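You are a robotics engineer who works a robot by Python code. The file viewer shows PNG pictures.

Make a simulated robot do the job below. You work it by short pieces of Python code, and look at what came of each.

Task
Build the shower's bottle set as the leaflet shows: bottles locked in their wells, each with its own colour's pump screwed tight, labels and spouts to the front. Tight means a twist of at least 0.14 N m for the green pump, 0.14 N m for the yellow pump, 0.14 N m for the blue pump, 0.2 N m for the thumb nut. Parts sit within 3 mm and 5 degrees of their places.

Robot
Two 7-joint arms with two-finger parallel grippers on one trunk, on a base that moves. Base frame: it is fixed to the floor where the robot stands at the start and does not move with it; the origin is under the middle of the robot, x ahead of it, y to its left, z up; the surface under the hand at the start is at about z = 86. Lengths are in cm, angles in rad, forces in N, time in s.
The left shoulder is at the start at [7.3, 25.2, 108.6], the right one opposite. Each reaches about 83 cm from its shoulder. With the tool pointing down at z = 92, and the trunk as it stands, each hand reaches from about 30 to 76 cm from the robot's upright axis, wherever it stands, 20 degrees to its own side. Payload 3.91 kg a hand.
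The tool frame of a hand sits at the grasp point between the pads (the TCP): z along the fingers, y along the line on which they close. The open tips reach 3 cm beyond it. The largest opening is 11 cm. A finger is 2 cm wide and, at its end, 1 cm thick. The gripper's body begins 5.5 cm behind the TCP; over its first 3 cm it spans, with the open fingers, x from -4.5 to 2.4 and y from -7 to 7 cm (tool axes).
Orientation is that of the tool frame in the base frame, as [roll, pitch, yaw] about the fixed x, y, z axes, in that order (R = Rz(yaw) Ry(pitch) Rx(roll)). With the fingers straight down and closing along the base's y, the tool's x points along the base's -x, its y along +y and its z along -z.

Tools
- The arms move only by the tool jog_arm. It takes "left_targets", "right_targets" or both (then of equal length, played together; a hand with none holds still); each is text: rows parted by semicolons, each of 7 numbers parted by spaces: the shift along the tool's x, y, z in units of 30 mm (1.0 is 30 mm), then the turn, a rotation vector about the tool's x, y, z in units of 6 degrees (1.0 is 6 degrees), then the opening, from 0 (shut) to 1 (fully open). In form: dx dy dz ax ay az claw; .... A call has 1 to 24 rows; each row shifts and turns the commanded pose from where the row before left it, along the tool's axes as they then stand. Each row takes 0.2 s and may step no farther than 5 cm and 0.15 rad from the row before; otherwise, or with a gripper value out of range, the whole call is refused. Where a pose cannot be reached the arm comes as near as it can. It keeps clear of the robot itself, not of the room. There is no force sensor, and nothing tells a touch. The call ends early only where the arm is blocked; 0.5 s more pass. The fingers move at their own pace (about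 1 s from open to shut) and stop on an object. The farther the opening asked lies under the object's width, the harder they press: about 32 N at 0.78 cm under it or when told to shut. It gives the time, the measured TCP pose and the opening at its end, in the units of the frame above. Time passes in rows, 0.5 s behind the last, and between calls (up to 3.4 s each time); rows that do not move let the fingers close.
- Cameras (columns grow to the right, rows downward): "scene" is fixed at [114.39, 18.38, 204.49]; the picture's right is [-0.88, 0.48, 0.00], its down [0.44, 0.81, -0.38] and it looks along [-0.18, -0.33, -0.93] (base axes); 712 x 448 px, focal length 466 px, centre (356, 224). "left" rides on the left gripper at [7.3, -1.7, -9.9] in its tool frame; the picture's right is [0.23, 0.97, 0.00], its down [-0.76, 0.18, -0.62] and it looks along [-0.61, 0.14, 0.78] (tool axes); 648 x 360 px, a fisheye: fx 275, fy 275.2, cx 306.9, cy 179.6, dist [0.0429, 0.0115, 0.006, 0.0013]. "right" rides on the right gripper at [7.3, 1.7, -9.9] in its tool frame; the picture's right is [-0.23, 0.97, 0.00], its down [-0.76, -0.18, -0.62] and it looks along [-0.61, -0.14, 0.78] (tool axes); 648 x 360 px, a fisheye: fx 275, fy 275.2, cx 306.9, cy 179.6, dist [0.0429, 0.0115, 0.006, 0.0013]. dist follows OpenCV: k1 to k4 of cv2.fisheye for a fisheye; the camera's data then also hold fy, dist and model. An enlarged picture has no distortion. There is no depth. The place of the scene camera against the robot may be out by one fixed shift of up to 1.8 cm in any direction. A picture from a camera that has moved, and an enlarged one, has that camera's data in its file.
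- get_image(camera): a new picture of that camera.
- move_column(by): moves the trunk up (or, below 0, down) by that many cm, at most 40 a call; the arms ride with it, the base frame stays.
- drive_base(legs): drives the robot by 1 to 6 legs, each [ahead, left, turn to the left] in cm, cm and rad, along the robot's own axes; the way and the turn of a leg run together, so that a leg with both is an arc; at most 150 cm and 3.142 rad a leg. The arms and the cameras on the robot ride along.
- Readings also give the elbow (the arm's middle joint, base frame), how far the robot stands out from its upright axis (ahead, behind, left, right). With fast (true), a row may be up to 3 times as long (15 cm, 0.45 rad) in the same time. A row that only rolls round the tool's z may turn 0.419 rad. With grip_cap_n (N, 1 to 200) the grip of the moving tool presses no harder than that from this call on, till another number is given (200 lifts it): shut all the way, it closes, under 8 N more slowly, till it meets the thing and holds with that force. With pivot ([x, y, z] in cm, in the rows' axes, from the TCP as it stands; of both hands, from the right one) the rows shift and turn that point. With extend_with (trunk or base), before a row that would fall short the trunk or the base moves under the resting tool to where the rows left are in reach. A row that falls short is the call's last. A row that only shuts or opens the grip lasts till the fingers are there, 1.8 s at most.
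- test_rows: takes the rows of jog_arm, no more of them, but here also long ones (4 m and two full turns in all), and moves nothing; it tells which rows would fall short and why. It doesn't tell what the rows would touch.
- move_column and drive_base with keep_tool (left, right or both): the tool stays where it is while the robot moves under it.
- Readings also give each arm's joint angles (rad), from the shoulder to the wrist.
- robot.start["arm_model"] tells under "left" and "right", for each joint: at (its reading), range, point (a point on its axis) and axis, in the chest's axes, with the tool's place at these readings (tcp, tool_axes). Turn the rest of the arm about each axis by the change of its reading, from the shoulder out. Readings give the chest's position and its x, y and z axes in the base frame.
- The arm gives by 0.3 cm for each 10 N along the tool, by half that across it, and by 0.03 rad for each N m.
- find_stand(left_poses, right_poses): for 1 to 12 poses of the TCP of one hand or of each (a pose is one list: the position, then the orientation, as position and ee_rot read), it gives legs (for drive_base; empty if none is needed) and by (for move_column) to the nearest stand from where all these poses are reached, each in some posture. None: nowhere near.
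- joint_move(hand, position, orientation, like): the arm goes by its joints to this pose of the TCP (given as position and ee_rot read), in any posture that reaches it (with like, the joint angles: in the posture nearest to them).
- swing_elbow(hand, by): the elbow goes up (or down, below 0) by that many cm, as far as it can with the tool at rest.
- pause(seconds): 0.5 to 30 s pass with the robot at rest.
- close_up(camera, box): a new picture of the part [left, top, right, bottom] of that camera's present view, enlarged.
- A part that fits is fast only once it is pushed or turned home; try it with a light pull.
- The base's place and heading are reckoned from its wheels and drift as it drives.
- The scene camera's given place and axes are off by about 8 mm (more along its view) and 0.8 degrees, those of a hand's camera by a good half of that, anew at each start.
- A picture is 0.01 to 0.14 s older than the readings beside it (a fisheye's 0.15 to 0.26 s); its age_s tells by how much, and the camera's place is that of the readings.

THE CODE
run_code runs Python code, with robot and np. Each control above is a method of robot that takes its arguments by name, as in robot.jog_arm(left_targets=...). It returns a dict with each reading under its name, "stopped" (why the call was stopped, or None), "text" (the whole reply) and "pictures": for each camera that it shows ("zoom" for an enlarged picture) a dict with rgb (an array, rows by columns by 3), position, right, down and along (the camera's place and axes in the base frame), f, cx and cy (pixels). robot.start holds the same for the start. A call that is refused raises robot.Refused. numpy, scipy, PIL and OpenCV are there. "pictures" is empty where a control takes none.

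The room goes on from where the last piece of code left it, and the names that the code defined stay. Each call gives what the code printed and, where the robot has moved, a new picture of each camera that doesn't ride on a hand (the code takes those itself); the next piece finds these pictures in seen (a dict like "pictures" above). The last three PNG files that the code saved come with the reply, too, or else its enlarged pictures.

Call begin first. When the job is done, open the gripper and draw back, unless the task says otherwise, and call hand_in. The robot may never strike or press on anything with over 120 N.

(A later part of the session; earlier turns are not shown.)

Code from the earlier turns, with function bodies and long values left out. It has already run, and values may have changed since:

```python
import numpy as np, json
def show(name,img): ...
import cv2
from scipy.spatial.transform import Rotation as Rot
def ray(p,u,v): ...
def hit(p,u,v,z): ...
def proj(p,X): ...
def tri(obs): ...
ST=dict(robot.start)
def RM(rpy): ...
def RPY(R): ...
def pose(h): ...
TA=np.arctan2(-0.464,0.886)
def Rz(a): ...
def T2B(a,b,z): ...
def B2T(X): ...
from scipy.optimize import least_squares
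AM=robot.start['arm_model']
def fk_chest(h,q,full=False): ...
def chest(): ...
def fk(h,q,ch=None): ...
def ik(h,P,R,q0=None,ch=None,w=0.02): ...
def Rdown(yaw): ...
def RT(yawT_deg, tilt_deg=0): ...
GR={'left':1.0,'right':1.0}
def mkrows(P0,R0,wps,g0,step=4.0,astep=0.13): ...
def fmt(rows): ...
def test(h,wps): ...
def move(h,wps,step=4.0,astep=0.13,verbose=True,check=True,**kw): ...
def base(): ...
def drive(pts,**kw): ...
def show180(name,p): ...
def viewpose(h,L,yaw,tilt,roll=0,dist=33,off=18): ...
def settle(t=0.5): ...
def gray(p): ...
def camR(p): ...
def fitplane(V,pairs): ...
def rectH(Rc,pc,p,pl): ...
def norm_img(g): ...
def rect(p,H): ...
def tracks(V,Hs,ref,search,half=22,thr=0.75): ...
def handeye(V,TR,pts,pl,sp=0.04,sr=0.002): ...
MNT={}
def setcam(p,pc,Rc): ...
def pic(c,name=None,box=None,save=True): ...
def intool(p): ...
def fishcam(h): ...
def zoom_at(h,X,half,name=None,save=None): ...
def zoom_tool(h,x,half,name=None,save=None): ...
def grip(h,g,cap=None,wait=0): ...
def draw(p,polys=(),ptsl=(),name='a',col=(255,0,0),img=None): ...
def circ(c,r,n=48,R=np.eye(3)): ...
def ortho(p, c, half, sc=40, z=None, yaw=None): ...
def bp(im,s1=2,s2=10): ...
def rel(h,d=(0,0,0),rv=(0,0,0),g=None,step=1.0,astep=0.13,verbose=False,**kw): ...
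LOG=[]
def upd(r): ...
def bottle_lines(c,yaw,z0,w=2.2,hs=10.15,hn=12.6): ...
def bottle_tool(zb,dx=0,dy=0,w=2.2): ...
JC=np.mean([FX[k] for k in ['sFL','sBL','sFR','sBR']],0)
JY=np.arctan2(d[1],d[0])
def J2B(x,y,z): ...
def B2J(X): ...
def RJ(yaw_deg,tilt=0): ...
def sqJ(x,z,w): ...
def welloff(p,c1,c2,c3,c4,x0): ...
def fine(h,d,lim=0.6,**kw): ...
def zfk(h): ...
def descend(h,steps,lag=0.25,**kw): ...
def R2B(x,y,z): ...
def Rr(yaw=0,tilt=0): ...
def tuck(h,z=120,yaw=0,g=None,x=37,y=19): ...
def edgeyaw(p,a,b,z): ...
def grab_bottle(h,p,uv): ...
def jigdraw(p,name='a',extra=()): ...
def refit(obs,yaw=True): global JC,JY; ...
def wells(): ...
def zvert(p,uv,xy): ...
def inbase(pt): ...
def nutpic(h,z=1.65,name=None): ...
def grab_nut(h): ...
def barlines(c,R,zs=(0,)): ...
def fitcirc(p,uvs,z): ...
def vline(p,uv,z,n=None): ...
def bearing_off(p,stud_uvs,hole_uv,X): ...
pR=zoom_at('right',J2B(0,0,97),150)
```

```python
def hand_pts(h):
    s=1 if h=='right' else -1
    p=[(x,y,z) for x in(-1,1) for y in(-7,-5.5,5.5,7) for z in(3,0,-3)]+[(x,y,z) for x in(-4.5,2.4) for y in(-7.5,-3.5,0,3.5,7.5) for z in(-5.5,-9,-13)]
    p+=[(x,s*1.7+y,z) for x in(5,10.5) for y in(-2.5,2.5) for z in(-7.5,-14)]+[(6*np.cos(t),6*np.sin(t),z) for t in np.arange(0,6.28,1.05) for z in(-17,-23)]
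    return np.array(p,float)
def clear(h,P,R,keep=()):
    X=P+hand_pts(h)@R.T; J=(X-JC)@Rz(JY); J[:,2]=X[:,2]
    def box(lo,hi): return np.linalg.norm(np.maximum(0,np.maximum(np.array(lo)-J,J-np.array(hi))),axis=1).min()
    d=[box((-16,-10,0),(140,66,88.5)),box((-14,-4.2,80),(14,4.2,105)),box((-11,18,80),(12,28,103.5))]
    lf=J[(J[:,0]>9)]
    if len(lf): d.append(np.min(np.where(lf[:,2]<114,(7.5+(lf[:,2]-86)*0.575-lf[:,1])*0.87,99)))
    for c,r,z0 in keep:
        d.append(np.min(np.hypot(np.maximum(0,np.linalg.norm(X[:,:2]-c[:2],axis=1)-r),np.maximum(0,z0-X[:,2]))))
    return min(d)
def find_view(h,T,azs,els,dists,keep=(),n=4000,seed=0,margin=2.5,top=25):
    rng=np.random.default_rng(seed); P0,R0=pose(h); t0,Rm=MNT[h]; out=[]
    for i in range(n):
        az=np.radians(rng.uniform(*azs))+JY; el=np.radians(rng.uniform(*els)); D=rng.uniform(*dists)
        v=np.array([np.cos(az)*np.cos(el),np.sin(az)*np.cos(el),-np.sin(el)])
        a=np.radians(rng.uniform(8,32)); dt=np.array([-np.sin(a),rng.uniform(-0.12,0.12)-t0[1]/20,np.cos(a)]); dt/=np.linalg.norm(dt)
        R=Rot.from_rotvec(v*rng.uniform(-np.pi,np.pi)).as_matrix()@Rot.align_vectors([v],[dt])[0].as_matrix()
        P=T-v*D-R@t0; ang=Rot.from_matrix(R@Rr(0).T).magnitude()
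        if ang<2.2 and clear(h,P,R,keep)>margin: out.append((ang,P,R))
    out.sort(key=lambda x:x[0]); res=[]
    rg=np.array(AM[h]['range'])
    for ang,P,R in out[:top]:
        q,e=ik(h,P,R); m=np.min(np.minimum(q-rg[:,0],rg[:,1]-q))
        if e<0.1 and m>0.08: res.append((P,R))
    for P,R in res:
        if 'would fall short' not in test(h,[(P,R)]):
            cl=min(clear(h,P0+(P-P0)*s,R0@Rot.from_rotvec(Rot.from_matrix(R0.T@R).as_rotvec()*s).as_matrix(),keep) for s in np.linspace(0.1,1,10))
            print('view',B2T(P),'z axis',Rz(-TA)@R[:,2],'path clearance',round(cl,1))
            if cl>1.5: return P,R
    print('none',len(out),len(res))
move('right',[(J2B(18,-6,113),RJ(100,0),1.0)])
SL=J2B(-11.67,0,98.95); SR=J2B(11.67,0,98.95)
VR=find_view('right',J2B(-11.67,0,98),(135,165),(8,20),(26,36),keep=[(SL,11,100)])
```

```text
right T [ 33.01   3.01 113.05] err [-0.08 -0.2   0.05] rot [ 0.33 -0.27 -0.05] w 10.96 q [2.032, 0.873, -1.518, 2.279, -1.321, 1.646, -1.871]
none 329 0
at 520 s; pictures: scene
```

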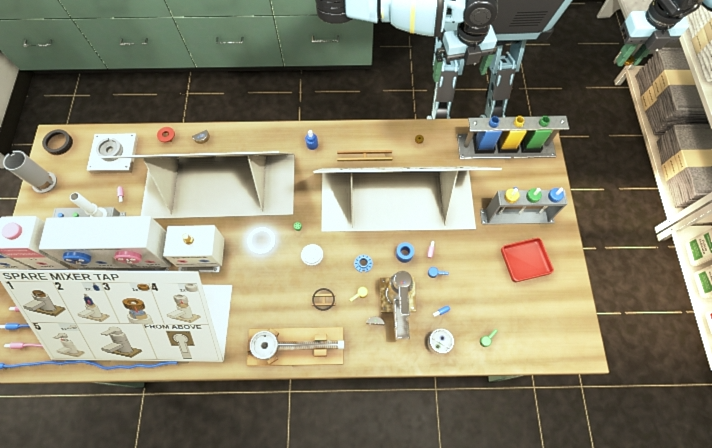

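```python
VR=find_view('right',J2B(-11.67,0,98),(140,160),(8,22),(32,50),keep=[(SL,11,100)],top=150,n=3000)
if VR is not None:
    move('right',[VR],step=3); settle()
    pR=zoom_at('right',J2B(-11.67,0,97.5),25); qR=zoom_at('right',J2B(11.67,0,97.5),30)
    show('a',np.hstack([pR['rgb'],qR['rgb']])[::-1,::-1])
```

```text
view [ 35.69  -0.03 107.98] z axis [-0.88 -0.03 -0.48] path clearance 5.7
right T [ 35.74  -0.1  107.9 ] err [ 0.01 -0.08 -0.08] rot [ 0.19  0.07 -0.01] w 10.96 q [0.298, 1.216, -0.129, 2.288, -1.002, 1.1, -3.004]
at 524 s; pictures: scene, a.png
```

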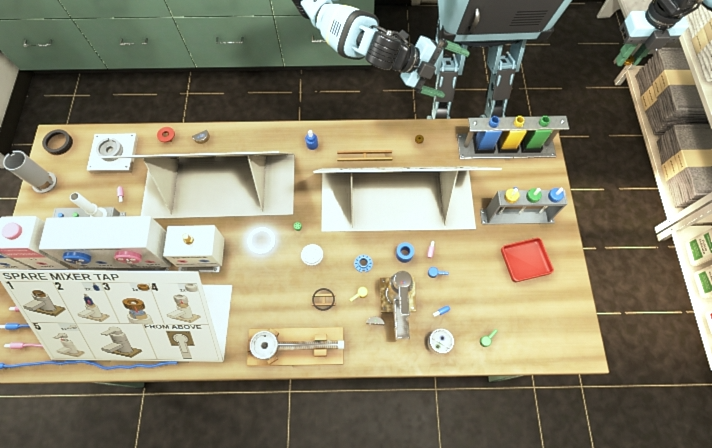

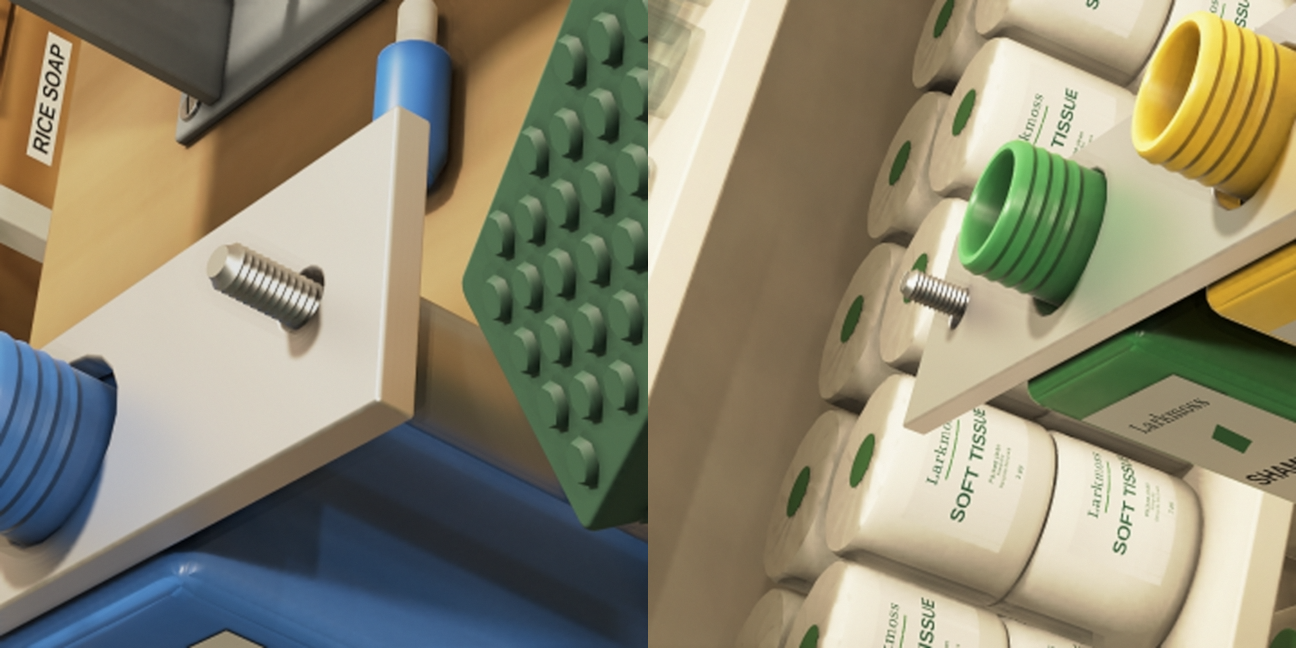

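```python
def upright(p,X,half,px=400):
    v=np.array(X)-p['position']; D=np.linalg.norm(v); v/=D
    ex=np.cross(v,[0,0,1.]); ex/=np.linalg.norm(ex); ey=np.cross(v,ex); f=px/2/(half/D)
    Rv=np.c_[ex,ey,v]; Kv=np.array([[f,0,px/2],[0,f,px/2],[0,0,1]]); K=np.array([[p['f'],0,p['cx']],[0,p['f'],p['cy']],[0,0,1]])
    im=cv2.warpPerspective(p['rgb'],K@camR(p).T@Rv@np.linalg.inv(Kv),(px,px),flags=cv2.INTER_CUBIC|cv2.WARP_INVERSE_MAP)
    q=setcam(p,p['position'],Rv); q.update(rgb=im,f=f,cx=px/2,cy=px/2); return q
def side(h,X,half=3,px=648):
    D=np.linalg.norm(X-fishcam(h)['position']); return upright(zoom_at(h,X,max(14,1.5*275*half/D)),X,half,px)
move('left',[(J2B(-11.67,0,112),RJ(120)),(J2B(-11.67,0,105.2),RJ(165))],step=3); settle()
pL=zoom_at('left',SL+[0,0,1.5],42); 
a=draw(pL,[circ(SL,0.2),circ(np.r_[SL[:2],97.7],0.37)],name=None); a=draw(intool(pL),[circ([0,0,1.65],1.25),circ([0,0,1.65],0.33)],name=None,img=a)
pR=side('right',SL+[0,0,1.5],3.5); show('a',np.hstack([a,pR['rgb']]))
```

```text
left T [  3.66   9.94 105.42] err [ 0.12 -0.13  0.22] rot [ 0.19 -0.18 -0.25] w 2.44 q [2.087, 0.524, -1.888, 1.974, 1.735, -1.319, 2.674]
at 528 s; pictures: scene, a.png
```

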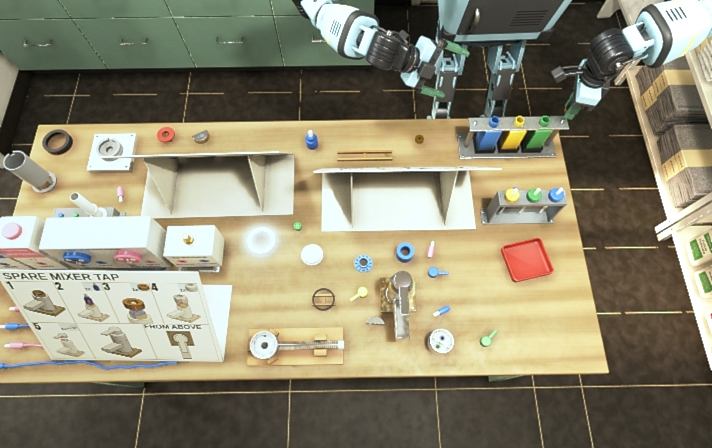

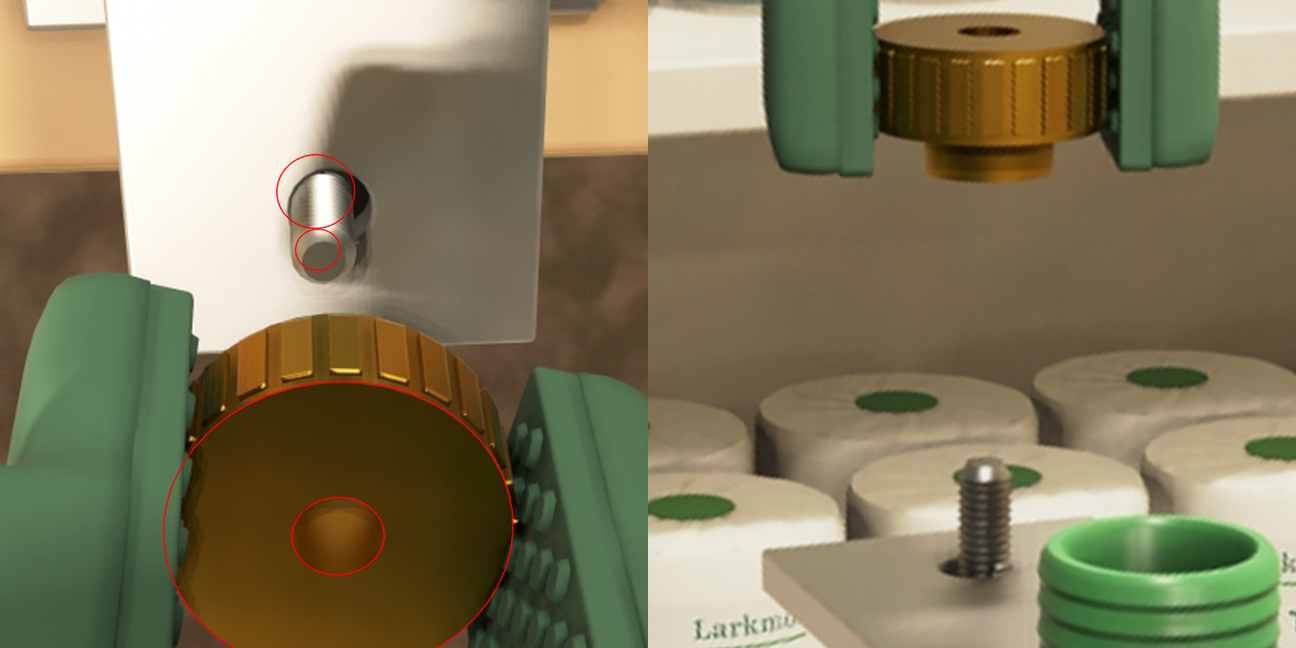

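```python
Xs=hit(pR,984-648,462,98.95); Xn=zvert(pR,(989-648,172),Xs[:2]); gap=Xn[2]-98.95; print('gap',gap)
x=hit(intool(pL),321,259,3.15+gap); print('stud in tool',x)
Pt,Rt=pL['tcp']; d=Rt@x-Rt@[0,0,3.15]; print(Rz(-JY)@d, 'tilt',np.degrees(Rot.from_matrix(Rt@RJ(165).T).as_rotvec()))
fine('left',(d[0],d[1],0)); rel('left',(0,0,-(gap-0.35)),step=0.7,verbose=True); settle()
pR=side('right',SL+[0,0,0.3],2.2); pL=intool(zoom_tool('left',[0.5,0,3],42)); show('a',np.hstack([pL['rgb'],pR['rgb']]))
```

```text
gap 3.208378932679537
stud in tool [-0.11  0.01  6.36]
[-0.11  0.03 -3.21] tilt [ 0.21 -0.07 -0.27]
left T [  3.48  10.05 102.35] w 2.44
at 530 s; pictures: scene, a.png
```

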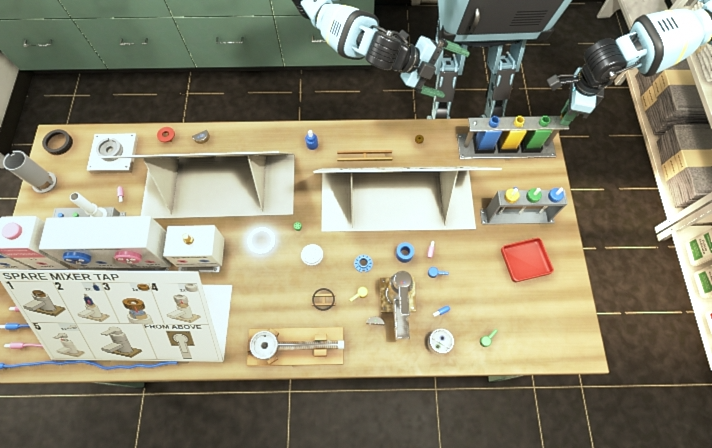

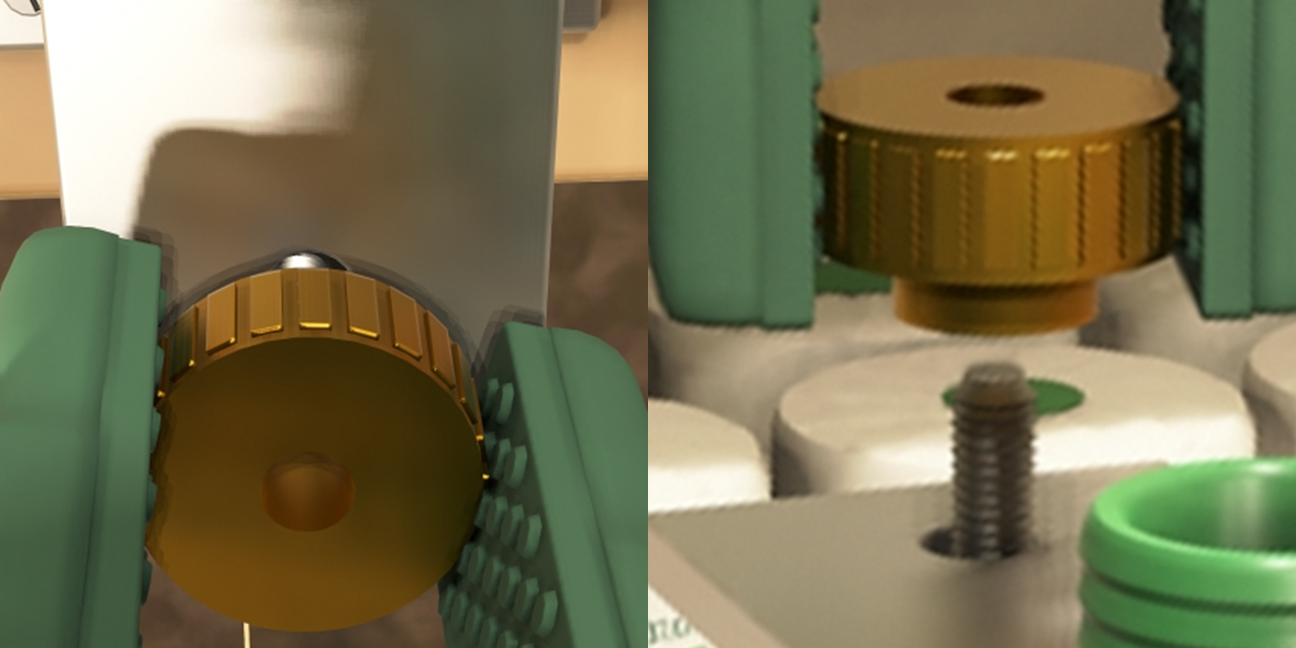

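```python
print(hit(pL,302,252,4.78))
ok=descend('left',[0.3,0.15,0.15,0.15,0.15,0.15],lag=0.15); settle()
pR=side('right',SL+[0,0,0.3],2.2); a,pL=nutpic('left'); show('a',np.hstack([a,pR['rgb']]))
```

```text
[ 0.29 -0.03  4.78]
cmd 102.09 z 102.11 lag 0.02
cmd 101.94 z 102.05 lag 0.10
cmd 101.79 z 101.88 lag 0.09
cmd 101.64 z 101.84 lag 0.20
at 532 s; pictures: scene, a.png
```

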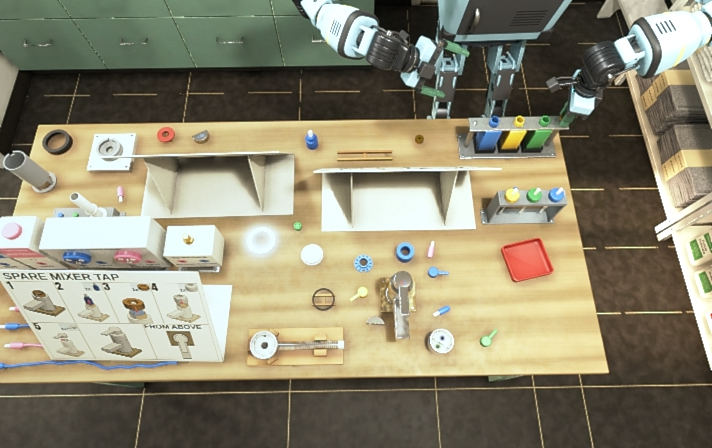

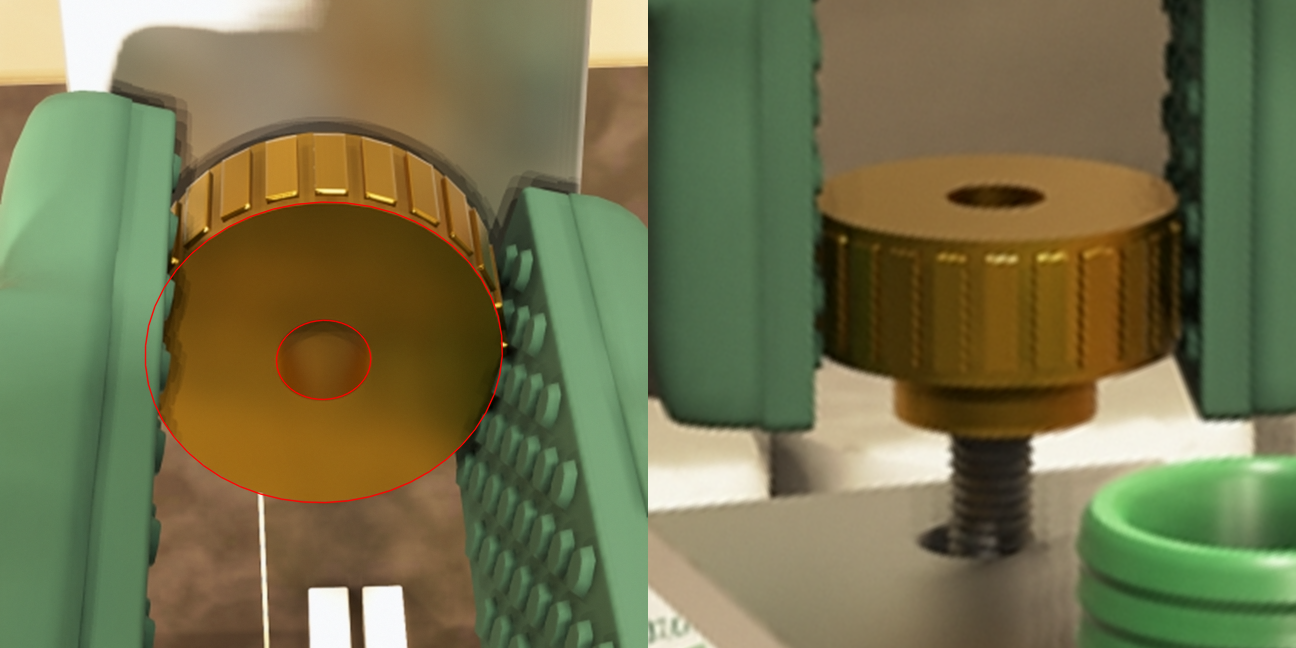

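```python
def roll(h,deg,step=12,g=None,**kw):
    n=int(np.ceil(abs(deg)/step)); g=GR[h] if g is None else g
    rows=[[0,0,0,0,0,deg/n/6,g]]*n
    for i in range(0,n,24):
        r=upd(robot.jog_arm(**{h+'_targets':fmt(rows[i:i+24])},**kw)); GR[h]=g
        if r['stopped'] or 'short' in r['text']:
            print('STOPPED',r['stopped']); print(r['text']); raise RuntimeError('stopped')
    return r
def yawJ(h): R=pose(h)[1]; return (np.degrees(np.arctan2(-R[1,0],-R[0,0])-JY)+180)%360-180
def st(h): print(h,'J',B2J(pose(h)[0]),'z %.2f yaw %.2f q7 %.3f w %.2f'%(zfk(h),yawJ(h),ST[h+'_joint angles'][6],ST[h+'_grip_width']))
st('left'); roll('left',180,step=9); settle(); st('left')
pR=side('right',SL+[0,0,0.3],2.2); a,pL=nutpic('left'); show('a',np.hstack([a,pR['rgb']]))
```

```text
left J [-11.75  -0.06 101.71] z 101.73 yaw 164.70 q7 2.688 w 2.44
left J [-11.79  -0.06 101.67] z 101.74 yaw -14.94 q7 -0.449 w 2.44
at 537 s; pictures: scene, a.png
```

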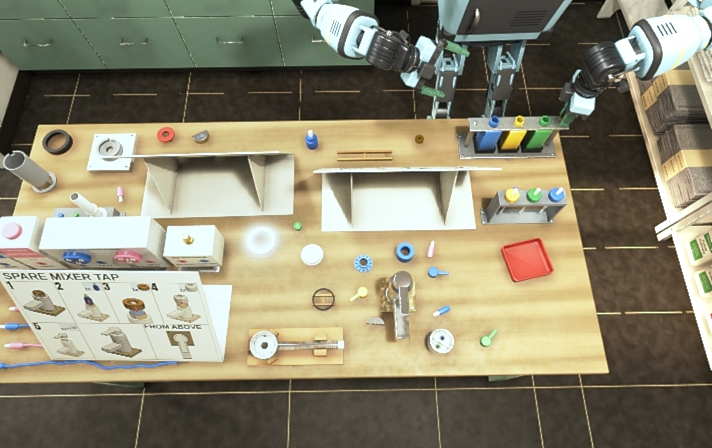

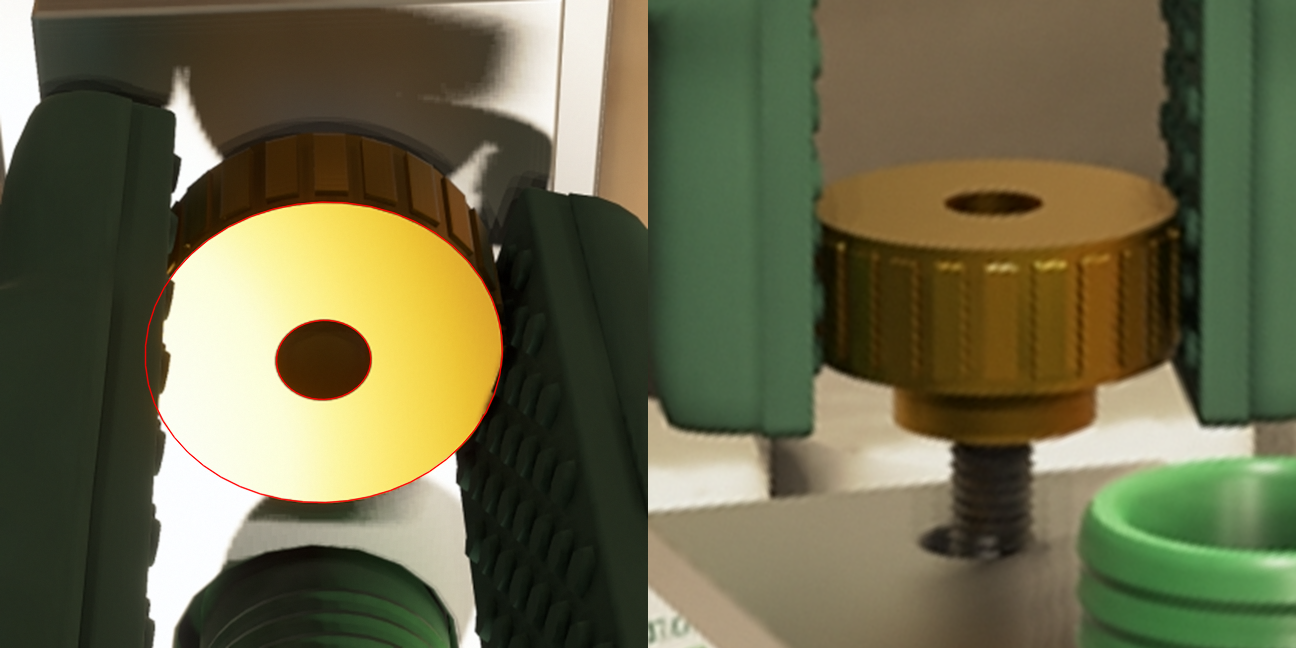

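```python
rel('left',(0,0,-0.03)); roll('left',135,step=12); st('left')
def stroke(h,deg,feed,gopen,gclose,cap,step=15):
    grip_q(h,gopen); roll(h,-deg,step=22); 
    if feed: rel(h,(0,0,-feed))
    grip_q(h,gclose,cap); roll(h,deg,step=step); st(h)
def grip_q(h,g,cap=None):
    kw={} if cap is None else dict(grip_cap_n=cap)
    upd(robot.jog_arm(**{h+'_targets':'0 0 0 0 0 0 %.4f'%g},**kw)); GR[h]=g
grip_q('left',3.3/11); rel('left',(0,0,0.1)); settle(); 
q0=side('right',SL+[0,0,0.3],2.2,432)
roll('left',-315,step=22); settle(); a,pL=nutpic('left'); st('left')
grip_q('left',1.95/11,8); roll('left',180,step=15); q1=side('right',SL+[0,0,0.3],2.2,432); roll('left',135,step=15); st('left')
show('a',np.hstack([q0['rgb'],cv2.resize(a,(432,432)),q1['rgb']]))
```

```text
left J [-11.82   0.07 101.84] z 101.80 yaw -150.10 q7 -2.803 w 2.44
left J [-11.83  -0.06 101.86] z 101.85 yaw 164.98 q7 2.691 w 3.34
left J [-11.77  -0.06 101.74] z 101.76 yaw -150.04 q7 -2.803 w 2.40
at 552 s; pictures: scene, a.png
```

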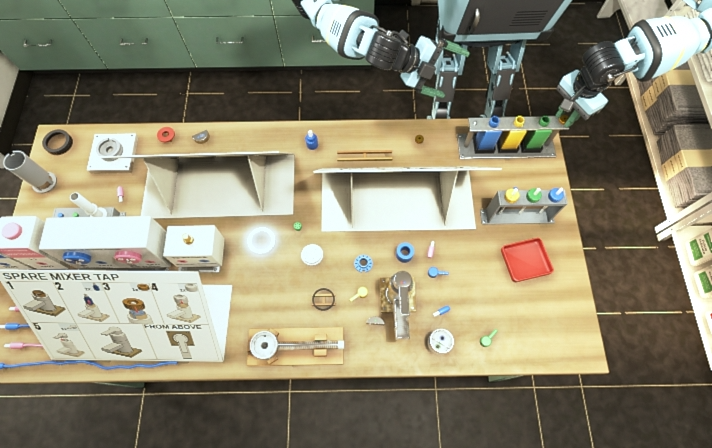

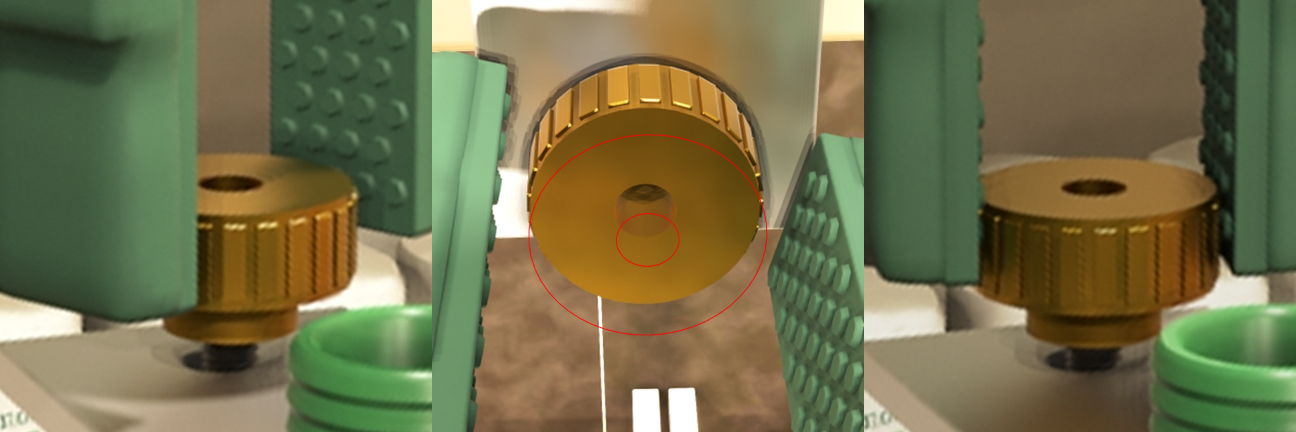

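```python
ims=[]
def nutside(h,S,px=324): return side(h,S+[0,0,-0.3],1.8,px)['rgb']
for k,feed in enumerate([0.55,0.09,0.09,0.05]):
    grip_q('left',3.3/11); roll('left',-315,step=22); rel('left',(0,0,-feed))
    grip_q('left',1.95/11,6); a0,_=nutpic('left'); s0=nutside('right',SL)
    roll('left',315,step=15); st('left'); a1,_=nutpic('left')
    ims.append(np.vstack([s0,cv2.resize(a0[60:384],(324,162)),cv2.resize(a1[60:384],(324,162))]))
show('a',np.hstack(ims))
```

```text
left J [-11.81   0.02 101.18] z 101.23 yaw -150.10 q7 -2.800 w 2.40
left J [-11.84  -0.01 101.06] z 101.12 yaw -150.21 q7 -2.803 w 2.42
left J [-11.74   0.12 101.01] z 100.97 yaw -149.98 q7 -2.803 w 2.42
left J [-11.8    0.04 100.89] z 100.94 yaw -149.98 q7 -2.800 w 2.49
at 596 s; pictures: scene, a.png
```

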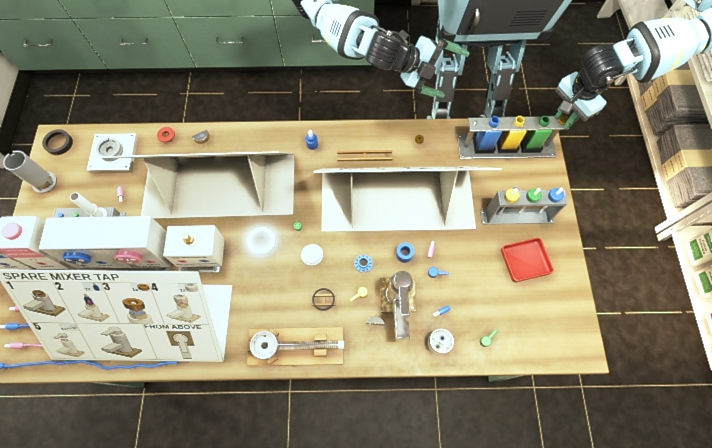

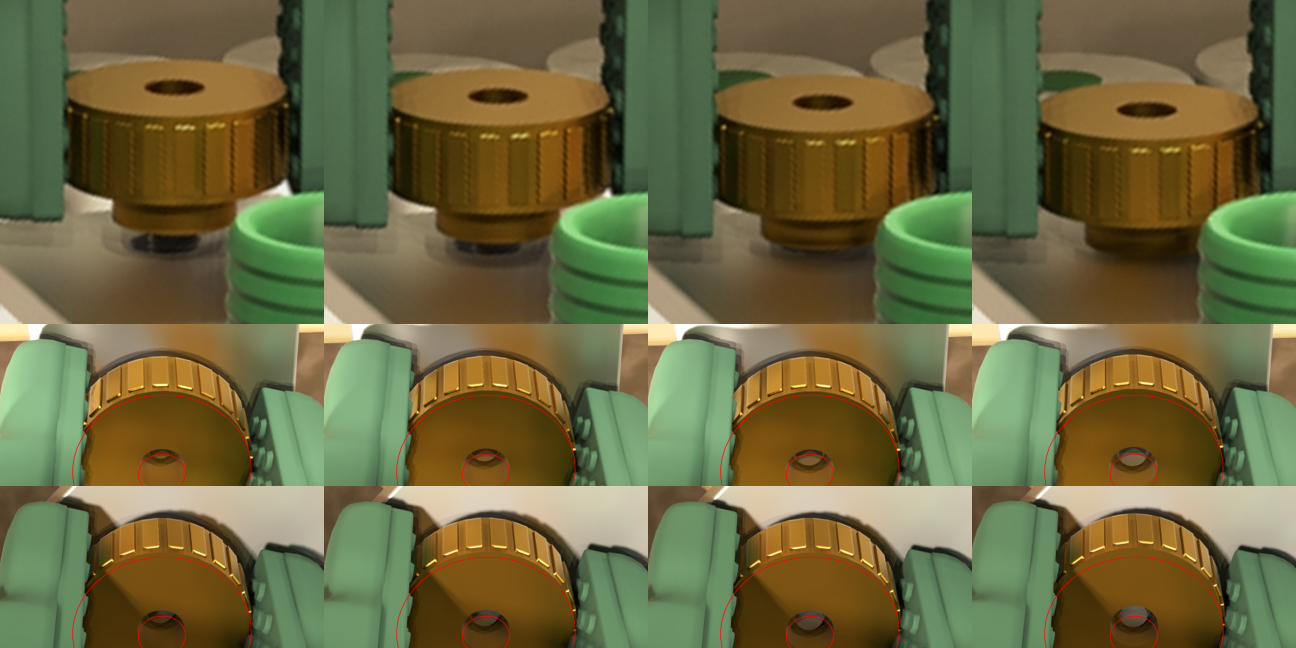

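```python
def cam_motion(A,B):
    ga,gb=gray(A),gray(B); m=np.zeros_like(ga); m[8:190,30:600]=255; m[60:,235:400]=0; m[150:,200:440]=0
    k=cv2.goodFeaturesToTrack(ga,250,0.01,6,mask=m)
    na=lambda g:np.clip(128+300*norm_img(g),0,255).astype(np.uint8)
    k2,s,_=cv2.calcOpticalFlowPyrLK(na(ga),na(gb),k,None,winSize=(15,15),maxLevel=3)
    k=k[s[:,0]>0,0];k2=k2[s[:,0]>0,0]; Pt,Rt=A['tcp']; X=[];D=[]
    for a,b in zip(k,k2):
        o,d=ray(A,*a); Y=o+d*150
        if d[2]<-0.15:
            Y=o+d*(86-o[2])/d[2]; j=B2J(Y)
            if not(-16<j[0]<140 and -9.5<j[1]<65): Y=o+d*min(150,-o[2]/d[2])
            j2=B2J(o+d*(97.7-o[2])/d[2])
            if abs(j2[0])<14.5 and abs(j2[1])<3.2: Y=o+d*(97.7-o[2])/d[2]
        X.append(Rt.T@(Y-Pt)); D.append(Rt.T@ray(A,*b)[1])
    X=np.array(X);D=np.array(D); c=Rt.T@(A['position']-Pt)
    def f(x):
        R=Rot.from_rotvec(x[:3]).as_matrix(); Y=(X-x[3:])@R-c; Y/=np.linalg.norm(Y,axis=1)[:,None]; return ((Y-D)*275).ravel()
    x=least_squares(f,np.zeros(6),loss='soft_l1',f_scale=0.5).x
    s=least_squares(f,x,loss='cauchy',f_scale=0.12)
    return s.x,np.median(np.abs(s.fun))
def ribs(h,r,z0,z1,half=42):
    p=intool(zoom_tool(h,[0,0,(z0+z1)/2],half)); th=np.radians(np.arange(-45,45,0.25)); zs=np.linspace(z0,z1,12)
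    uv=np.array([[proj(p,[r*np.cos(t),r*np.sin(t),z]) for t in th] for z in zs],np.float32)
    return cv2.remap(p['rgb'],uv[...,0],uv[...,1],cv2.INTER_LINEAR)
def twist_test(h,deg,n,cap,gclose,gopen,ribargs):
    rows=[]
    roll(h,2,step=2)
    grip_q(h,gclose,cap); settle(); A=pic(h,'_',save=False); rows.append(ribs(h,*ribargs)); tot=0; out=[]
    for i in range(n):
        roll(h,deg,step=3); B=pic(h,'_',save=False); x,e=cam_motion(A,B); tot+=np.radians(deg)-x[2]; out.append(round(tot*1000,1)); A=B
        rows.append(ribs(h,*ribargs))
    w=ST[h+'_grip_width']; q=ST[h+'_joint angles'][6]
    A=pic(h,'_',save=False); grip_q(h,gopen); settle(); B=pic(h,'_',save=False); x,e=cam_motion(A,B)
    print('cap',cap,'w',w,'lag mrad',out,'spring-back mrad',(x[:3]*1000).round(1),'shift',x[3:].round(2),'fit %.2f'%e,'dq7 %.3f'%(ST[h+'_joint angles'][6]-q))
    return cv2.resize(np.vstack(rows),None,fx=1.2,fy=3,interpolation=cv2.INTER_LINEAR)
grip_q('left',3.3/11); roll('left',-315,step=22); rel('left',(0,0,0.05)); st('left')
s0=nutside('right',SL)
i1=twist_test('left',5,5,6,1.95/11,3.3/11,(1.28,2.0,2.6))
show('a',np.hstack([s0,cv2.resize(i1,(432,324))]))
```

```text
left J [-11.72  -0.12 101.03] z 101.11 yaw 164.87 q7 2.693 w 3.26
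cap 6 w 2.43 lag mrad [np.float64(5.5), np.float64(27.4), np.float64(39.2), np.float64(39.4), np.float64(39.5)] spring-back mrad [-0.2 -0.1 35. ] shift [-0.01 -0.02  0.03] fit 0.12 dq7 0.000
at 608 s; pictures: scene, a.png
```

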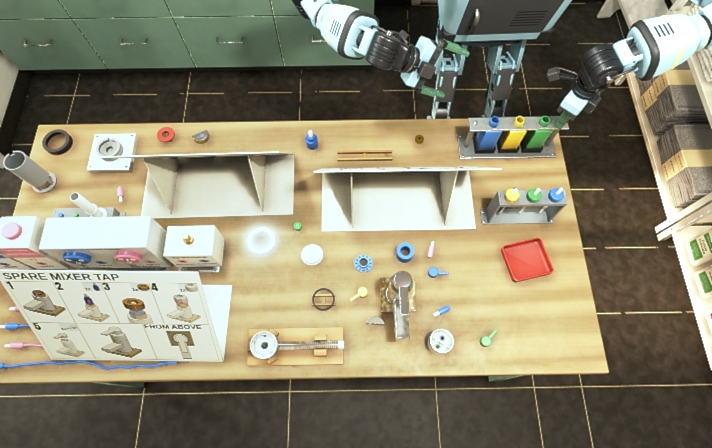

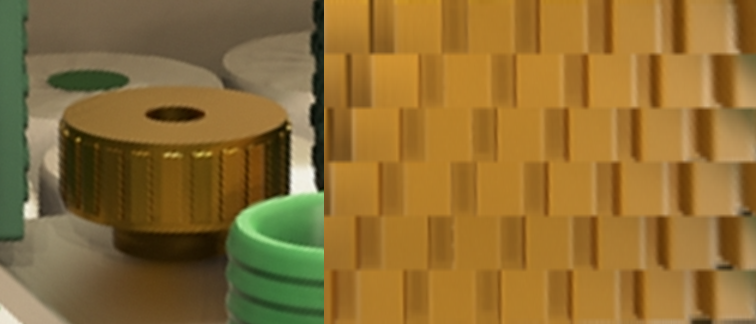

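```python
for l in LOG[-12:]:
    R=RM(l['left_ee_rot']); print(l['time'],l['left_joint angles'],round(np.degrees(np.arctan2(-R[1,0],-R[0,0])-JY)%360,2))
A=pic('left','_',save=False); roll('left',5,step=3); B=pic('left','_',save=False); print(cam_motion(A,B)[0]*1000,np.radians(5)*1000)
A=B; roll('left',5,step=3); B=pic('left','_',save=False); print(cam_motion(A,B)[0]*1000)
A=B; roll('left',-5,step=3); B=pic('left','_',save=False); print(cam_motion(A,B)[0]*1000)
A=B; roll('left',-5,step=3); B=pic('left','a'); print(cam_motion(A,B)[0]*1000)
```

```text
600.4 [2.016, 0.515, -1.934, 1.97, 1.648, -1.265, 2.697] 165.04
601.0 [2.018, 0.515, -1.93, 1.97, 1.648, -1.267, 2.693] 164.87
601.7 [2.014, 0.515, -1.93, 1.97, 1.646, -1.267, 2.66] 162.86
602.6 [2.014, 0.515, -1.93, 1.969, 1.646, -1.269, 2.66] 162.86
603.1 [2.014, 0.515, -1.929, 1.969, 1.646, -1.269, 2.66] 162.86
604.1 [2.009, 0.517, -1.923, 1.969, 1.642, -1.272, 2.571] 157.88
604.8 [2.005, 0.518, -1.92, 1.969, 1.641, -1.276, 2.492] 153.18
605.5 [2.014, 0.515, -1.93, 1.969, 1.648, -1.267, 2.403] 148.25
606.1 [2.009, 0.517, -1.923, 1.969, 1.644, -1.271, 2.314] 143.27
606.7 [2.004, 0.518, -1.918, 1.969, 1.642, -1.276, 2.225] 138.0
607.2 [2.004, 0.518, -1.918, 1.969, 1.642, -1.276, 2.225] 138.0
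607.7 [2.004, 0.518, -1.918, 1.969, 1.642, -1.276, 2.225] 138.0
[  -0.51   -0.55   70.24 -118.6   -23.37   86.93] 87.26646259971648
[  -1.52   -1.17   83.71   -8.29 -137.31  120.85]
[  0.73   0.31 -59.21  11.71  37.44 -98.22]
[  -0.02    2.79  -91.58  -38.2    45.7  -126.41]
at 611 s; pictures: scene, a.png
```

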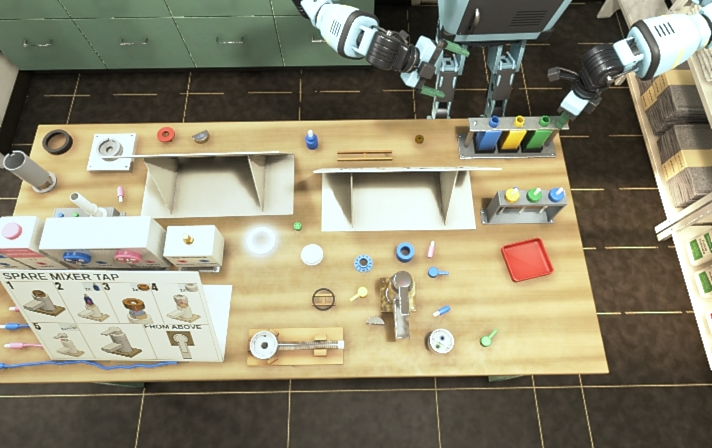

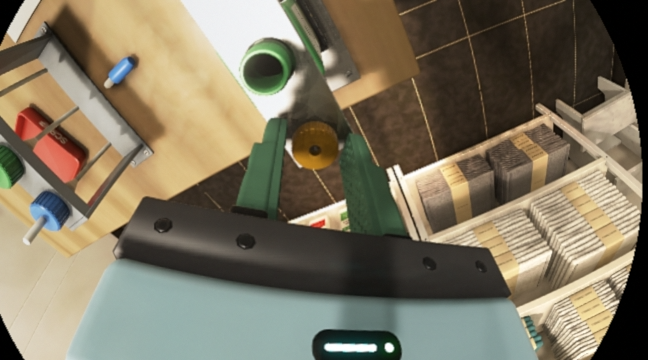

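```python
def twist_test(h,deg,n,cap,gclose,gopen,ribargs):
    rows=[]
    roll(h,2,step=2)
    grip_q(h,gclose,cap); settle(); A=pic(h,'_',save=False); rows.append(ribs(h,*ribargs)); tot=0; out=[]
    for i in range(n):
        roll(h,deg,step=3); settle(); B=pic(h,'_',save=False); x,e=cam_motion(A,B); tot+=np.radians(deg)-x[2]; out.append(round(float(tot)*1000,1)); A=B
        rows.append(ribs(h,*ribargs))
    w=ST[h+'_grip_width']; q=ST[h+'_joint angles'][6]
    grip_q(h,gopen); settle(); B=pic(h,'_',save=False); x,e=cam_motion(A,B)
    print('cap',cap,'w',w,'lag mrad',out,'spring-back mrad',(x[:3]*1000).round(1),'shift',x[3:].round(2),'fit %.2f'%e,'dq7 %.3f'%(ST[h+'_joint angles'][6]-q))
    return cv2.resize(np.vstack(rows),None,fx=1.2,fy=3,interpolation=cv2.INTER_LINEAR)
i1=twist_test('left',5,5,6,1.95/11,3.3/11,(1.28,2.0,2.6))
i2=twist_test('left',5,5,14,1.75/11,3.3/11,(1.28,2.0,2.6))
show('a',np.hstack([i1,i2]))
```

```text
cap 6 w 2.44 lag mrad [-0.0, 2.0, 3.1, 48.0, 51.4] spring-back mrad [-0.2 -0.1  0.1] shift [ 0. -0. -0.] fit 0.03 dq7 0.000
cap 14 w 2.43 lag mrad [3.2, 1.7, 3.2, 2.8, 1.4] spring-back mrad [-0.3 -0.   0.1] shift [-0. -0.  0.] fit 0.02 dq7 0.000
at 629 s; pictures: scene, a.png
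```

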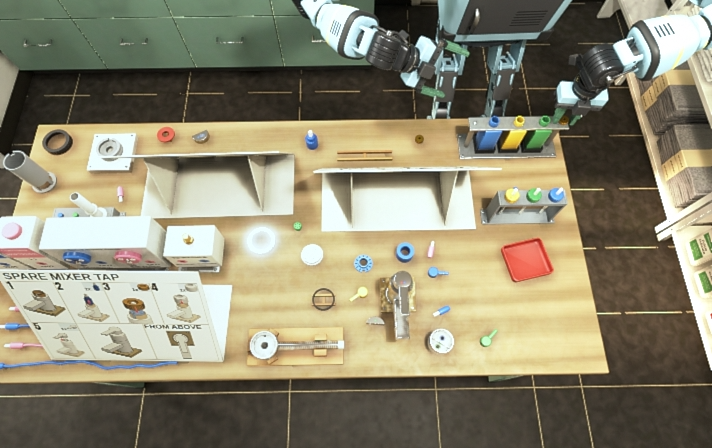

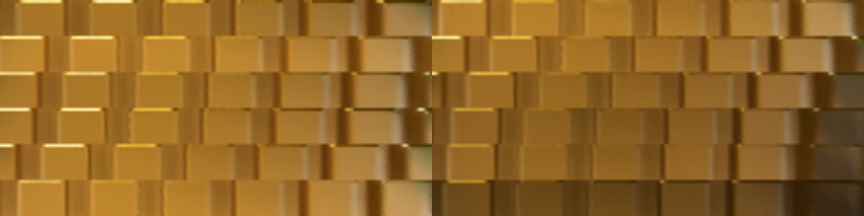

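```python
def pulltest(h,cap,gclose,gopen,steps,ztop,r):
    grip_q(h,gclose,cap); settle(); A=pic(h,'_',save=False); z0=zfk(h); c=0; tot=0; ims=[]
    for s in steps:
        rel(h,(0,0,s),step=0.15); c+=s; z=zfk(h)-z0; settle(); B=pic(h,'_',save=False); x,e=cam_motion(A,B); A=B; tot-=x[5]
        print('cmd %.2f moved(read at end) %.2f after pause %.2f cam %.2f'%(c,z,zfk(h)-z0,tot))
    grip_q(h,gopen); settle(); B=pic(h,'_',save=False); x,e=cam_motion(A,B); print('spring',-x[5],zfk(h)-z0)
    rel(h,(0,0,-c))
rel('left',(0,0,-0.08)); st('left')
pulltest('left',6,1.95/11,3.3/11,[0.15,0.15,0.15,0.15,0.15],1.8,1.25)
st('left')
```

```text
left J [-11.7    0.05 100.98] z 100.99 yaw 84.20 q7 1.283 w 3.30
cmd 0.15 moved(read at end) -0.01 after pause -0.01 cam -0.00
cmd 0.30 moved(read at end) -0.02 after pause 0.07 cam 0.06
cmd 0.45 moved(read at end) 0.35 after pause 0.35 cam 0.38
cmd 0.60 moved(read at end) 0.41 after pause 0.43 cam 0.55
cmd 0.75 moved(read at end) 0.66 after pause 0.69 cam 0.74
spring 0.17525835898074602 0.8786301895481472
left J [-11.72   0.1  101.05] z 101.02 yaw 83.91 q7 1.279 w 3.32
at 638 s; pictures: scene
```

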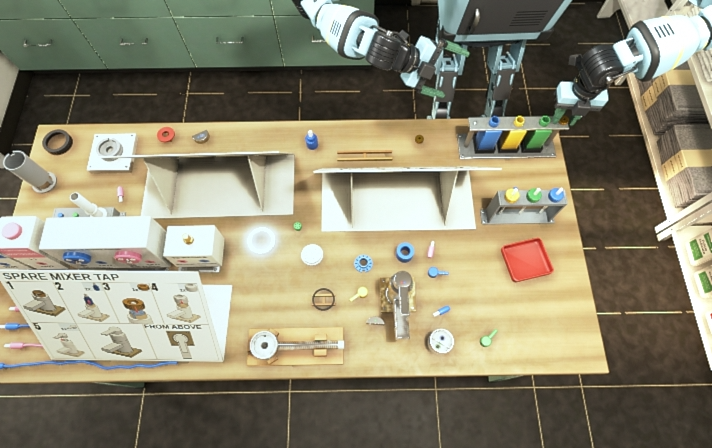

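```python
def ribshift(i0,i1,lo=-7,hi=2.5):
    def pr(i):
        g=np.log(i.astype(np.float32).mean(2)+10).mean(0)[None]; g=np.abs(cv2.GaussianBlur(g,(0,0),1)-cv2.GaussianBlur(g,(0,0),5))[0]; return np.sqrt(g)
    a,b=pr(i0),pr(i1); ks=np.arange(int(lo*4),int(hi*4)+1)
    c=[np.corrcoef(a[50:310],b[50+k:310+k])[0,1] for k in ks]; return ks[np.argmax(c)]/4,max(c)
def tighten(h,n,cap,gclose,gopen,ribargs,deg=5,stop=None):
    grip_q(h,gclose,cap); settle(); rows=[ribs(h,*ribargs)]; turn=[]; lag=[]; y0=yawJ(h); ws=[]
    for i in range(n):
        roll(h,deg,step=2.5); lag.append(round(float(np.radians((yawJ(h)-y0+deg*(i+1)+180)%360-180)*1000))); settle(); rows.append(ribs(h,*ribargs))
        s,c=ribshift(rows[-2],rows[-1],-deg-2,2.5); turn.append(float(deg+s)); ws.append(ST[h+'_grip_width'])
        if stop and len(turn)>=stop and sum(turn[-stop:])<0.8*stop: break
    grip_q(h,gopen); settle()
    print('cap',cap,'part turned',turn,'sum',sum(turn),'\n lag mrad',lag,'\n w',ws)
    return cv2.resize(np.vstack(rows),(432,324),interpolation=cv2.INTER_LINEAR)
rel('left',(0,0,-0.05))
i1=tighten('left',14,14,1.75/11,3.3/11,(1.28,2.0,2.6),stop=7)
i2=tighten('left',14,22,1.6/11,3.3/11,(1.28,2.0,2.6),stop=7)
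st('left'); show('a',np.hstack([i1,i2,nutside('right',SL)]))
```

```text
cap 14 part turned [4.0, 4.75, 3.5, 0.0, 1.0, 0.25, 1.25, 3.5, 2.25, 0.25, 0.25, 1.0, -1.0, 1.5] sum 22.5 
 lag mrad [6, 8, 11, 5, 4, 8, 7, 7, 6, 6, 7, 6, 8, 9] 
 w [2.41, 2.41, 2.41, 2.41, 2.39, 2.38, 2.42, 2.39, 2.41, 2.42, 2.42, 2.38, 2.4, 2.4]
cap 22 part turned [1.75, 0.25, 0.0, 1.5, 4.25, 3.5, 4.5, 4.5, 2.75, 0.75, 0.25, 0.5, 0.5, 0.5] sum 25.5 
 lag mrad [5, 4, 9, 8, 9, 8, 11, 12, 5, 9, 3, 4, 8, 8] 
 w [2.38, 2.38, 2.37, 2.37, 2.37, 2.37, 2.38, 2.38, 2.39, 2.41, 2.41, 2.37, 2.36, 2.37]
left J [-11.81  -0.07 101.02] z 101.10 yaw -56.25 q7 -1.161 w 3.26
at 676 s; pictures: scene, a.png
```

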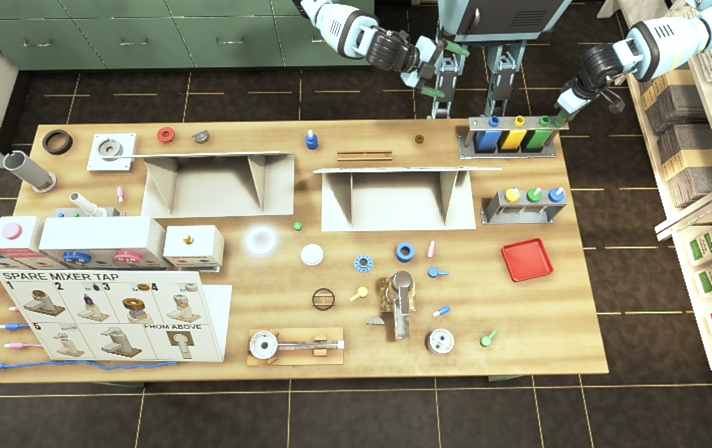

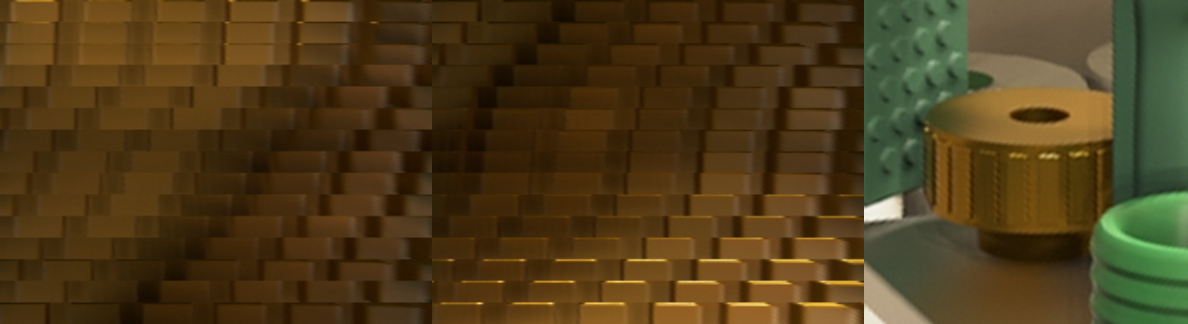

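```python
roll('left',-150,step=22); roll('left',3,step=3); rel('left',(0,0,-0.05))
i1=tighten('left',16,30,1.4/11,3.3/11,(1.28,2.0,2.6),stop=8)
st('left'); a,_=nutpic('left'); show('a',np.hstack([i1,cv2.resize(a,(324,324)),nutside('right',SL)]))
```

```text
cap 30 part turned [0.5, 1.0, 4.75, 4.75, 4.75, 4.5, 2.5, 0.75, 0.75, 1.0, 1.25, 2.5, 4.0, 4.5, 3.5, 0.0] sum 41.0 
 lag mrad [5, 4, 9, 0, 4, 9, 7, 2, 1, 7, 6, 6, 6, 4, 9, 4] 
 w [2.4, 2.36, 2.36, 2.36, 2.36, 2.36, 2.36, 2.36, 2.36, 2.36, 2.36, 2.36, 2.37, 2.37, 2.36, 2.37]
left J [-11.63  -0.06 100.95] z 100.97 yaw 10.73 q7 0.007 w 3.30
at 699 s; pictures: scene, a.png
```

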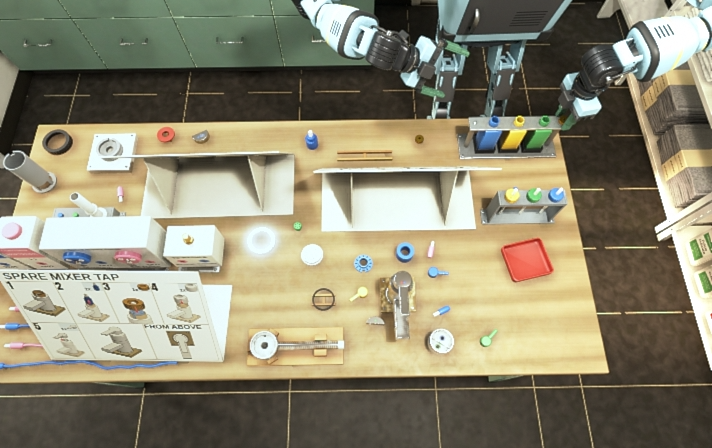

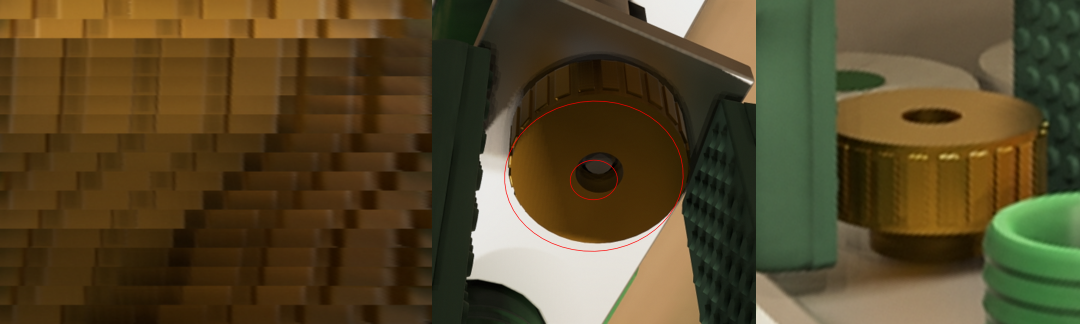

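```python
roll('left',-90,step=22); roll('left',3,step=3)
i1=tighten('left',10,18,1.65/11,3.3/11,(1.28,2.0,2.6))
show('a',i1)
```

```text
cap 18 part turned [0.0, 0.25, 0.5, 0.0, 0.25, 0.5, 1.0, 0.5, 0.25, 0.25] sum 3.5 
 lag mrad [3, 7, 7, 3, 5, 7, 9, 7, 3, 5] 
 w [2.37, 2.36, 2.41, 2.39, 2.37, 2.39, 2.38, 2.4, 2.42, 2.4]
at 716 s; pictures: scene, a.png
```

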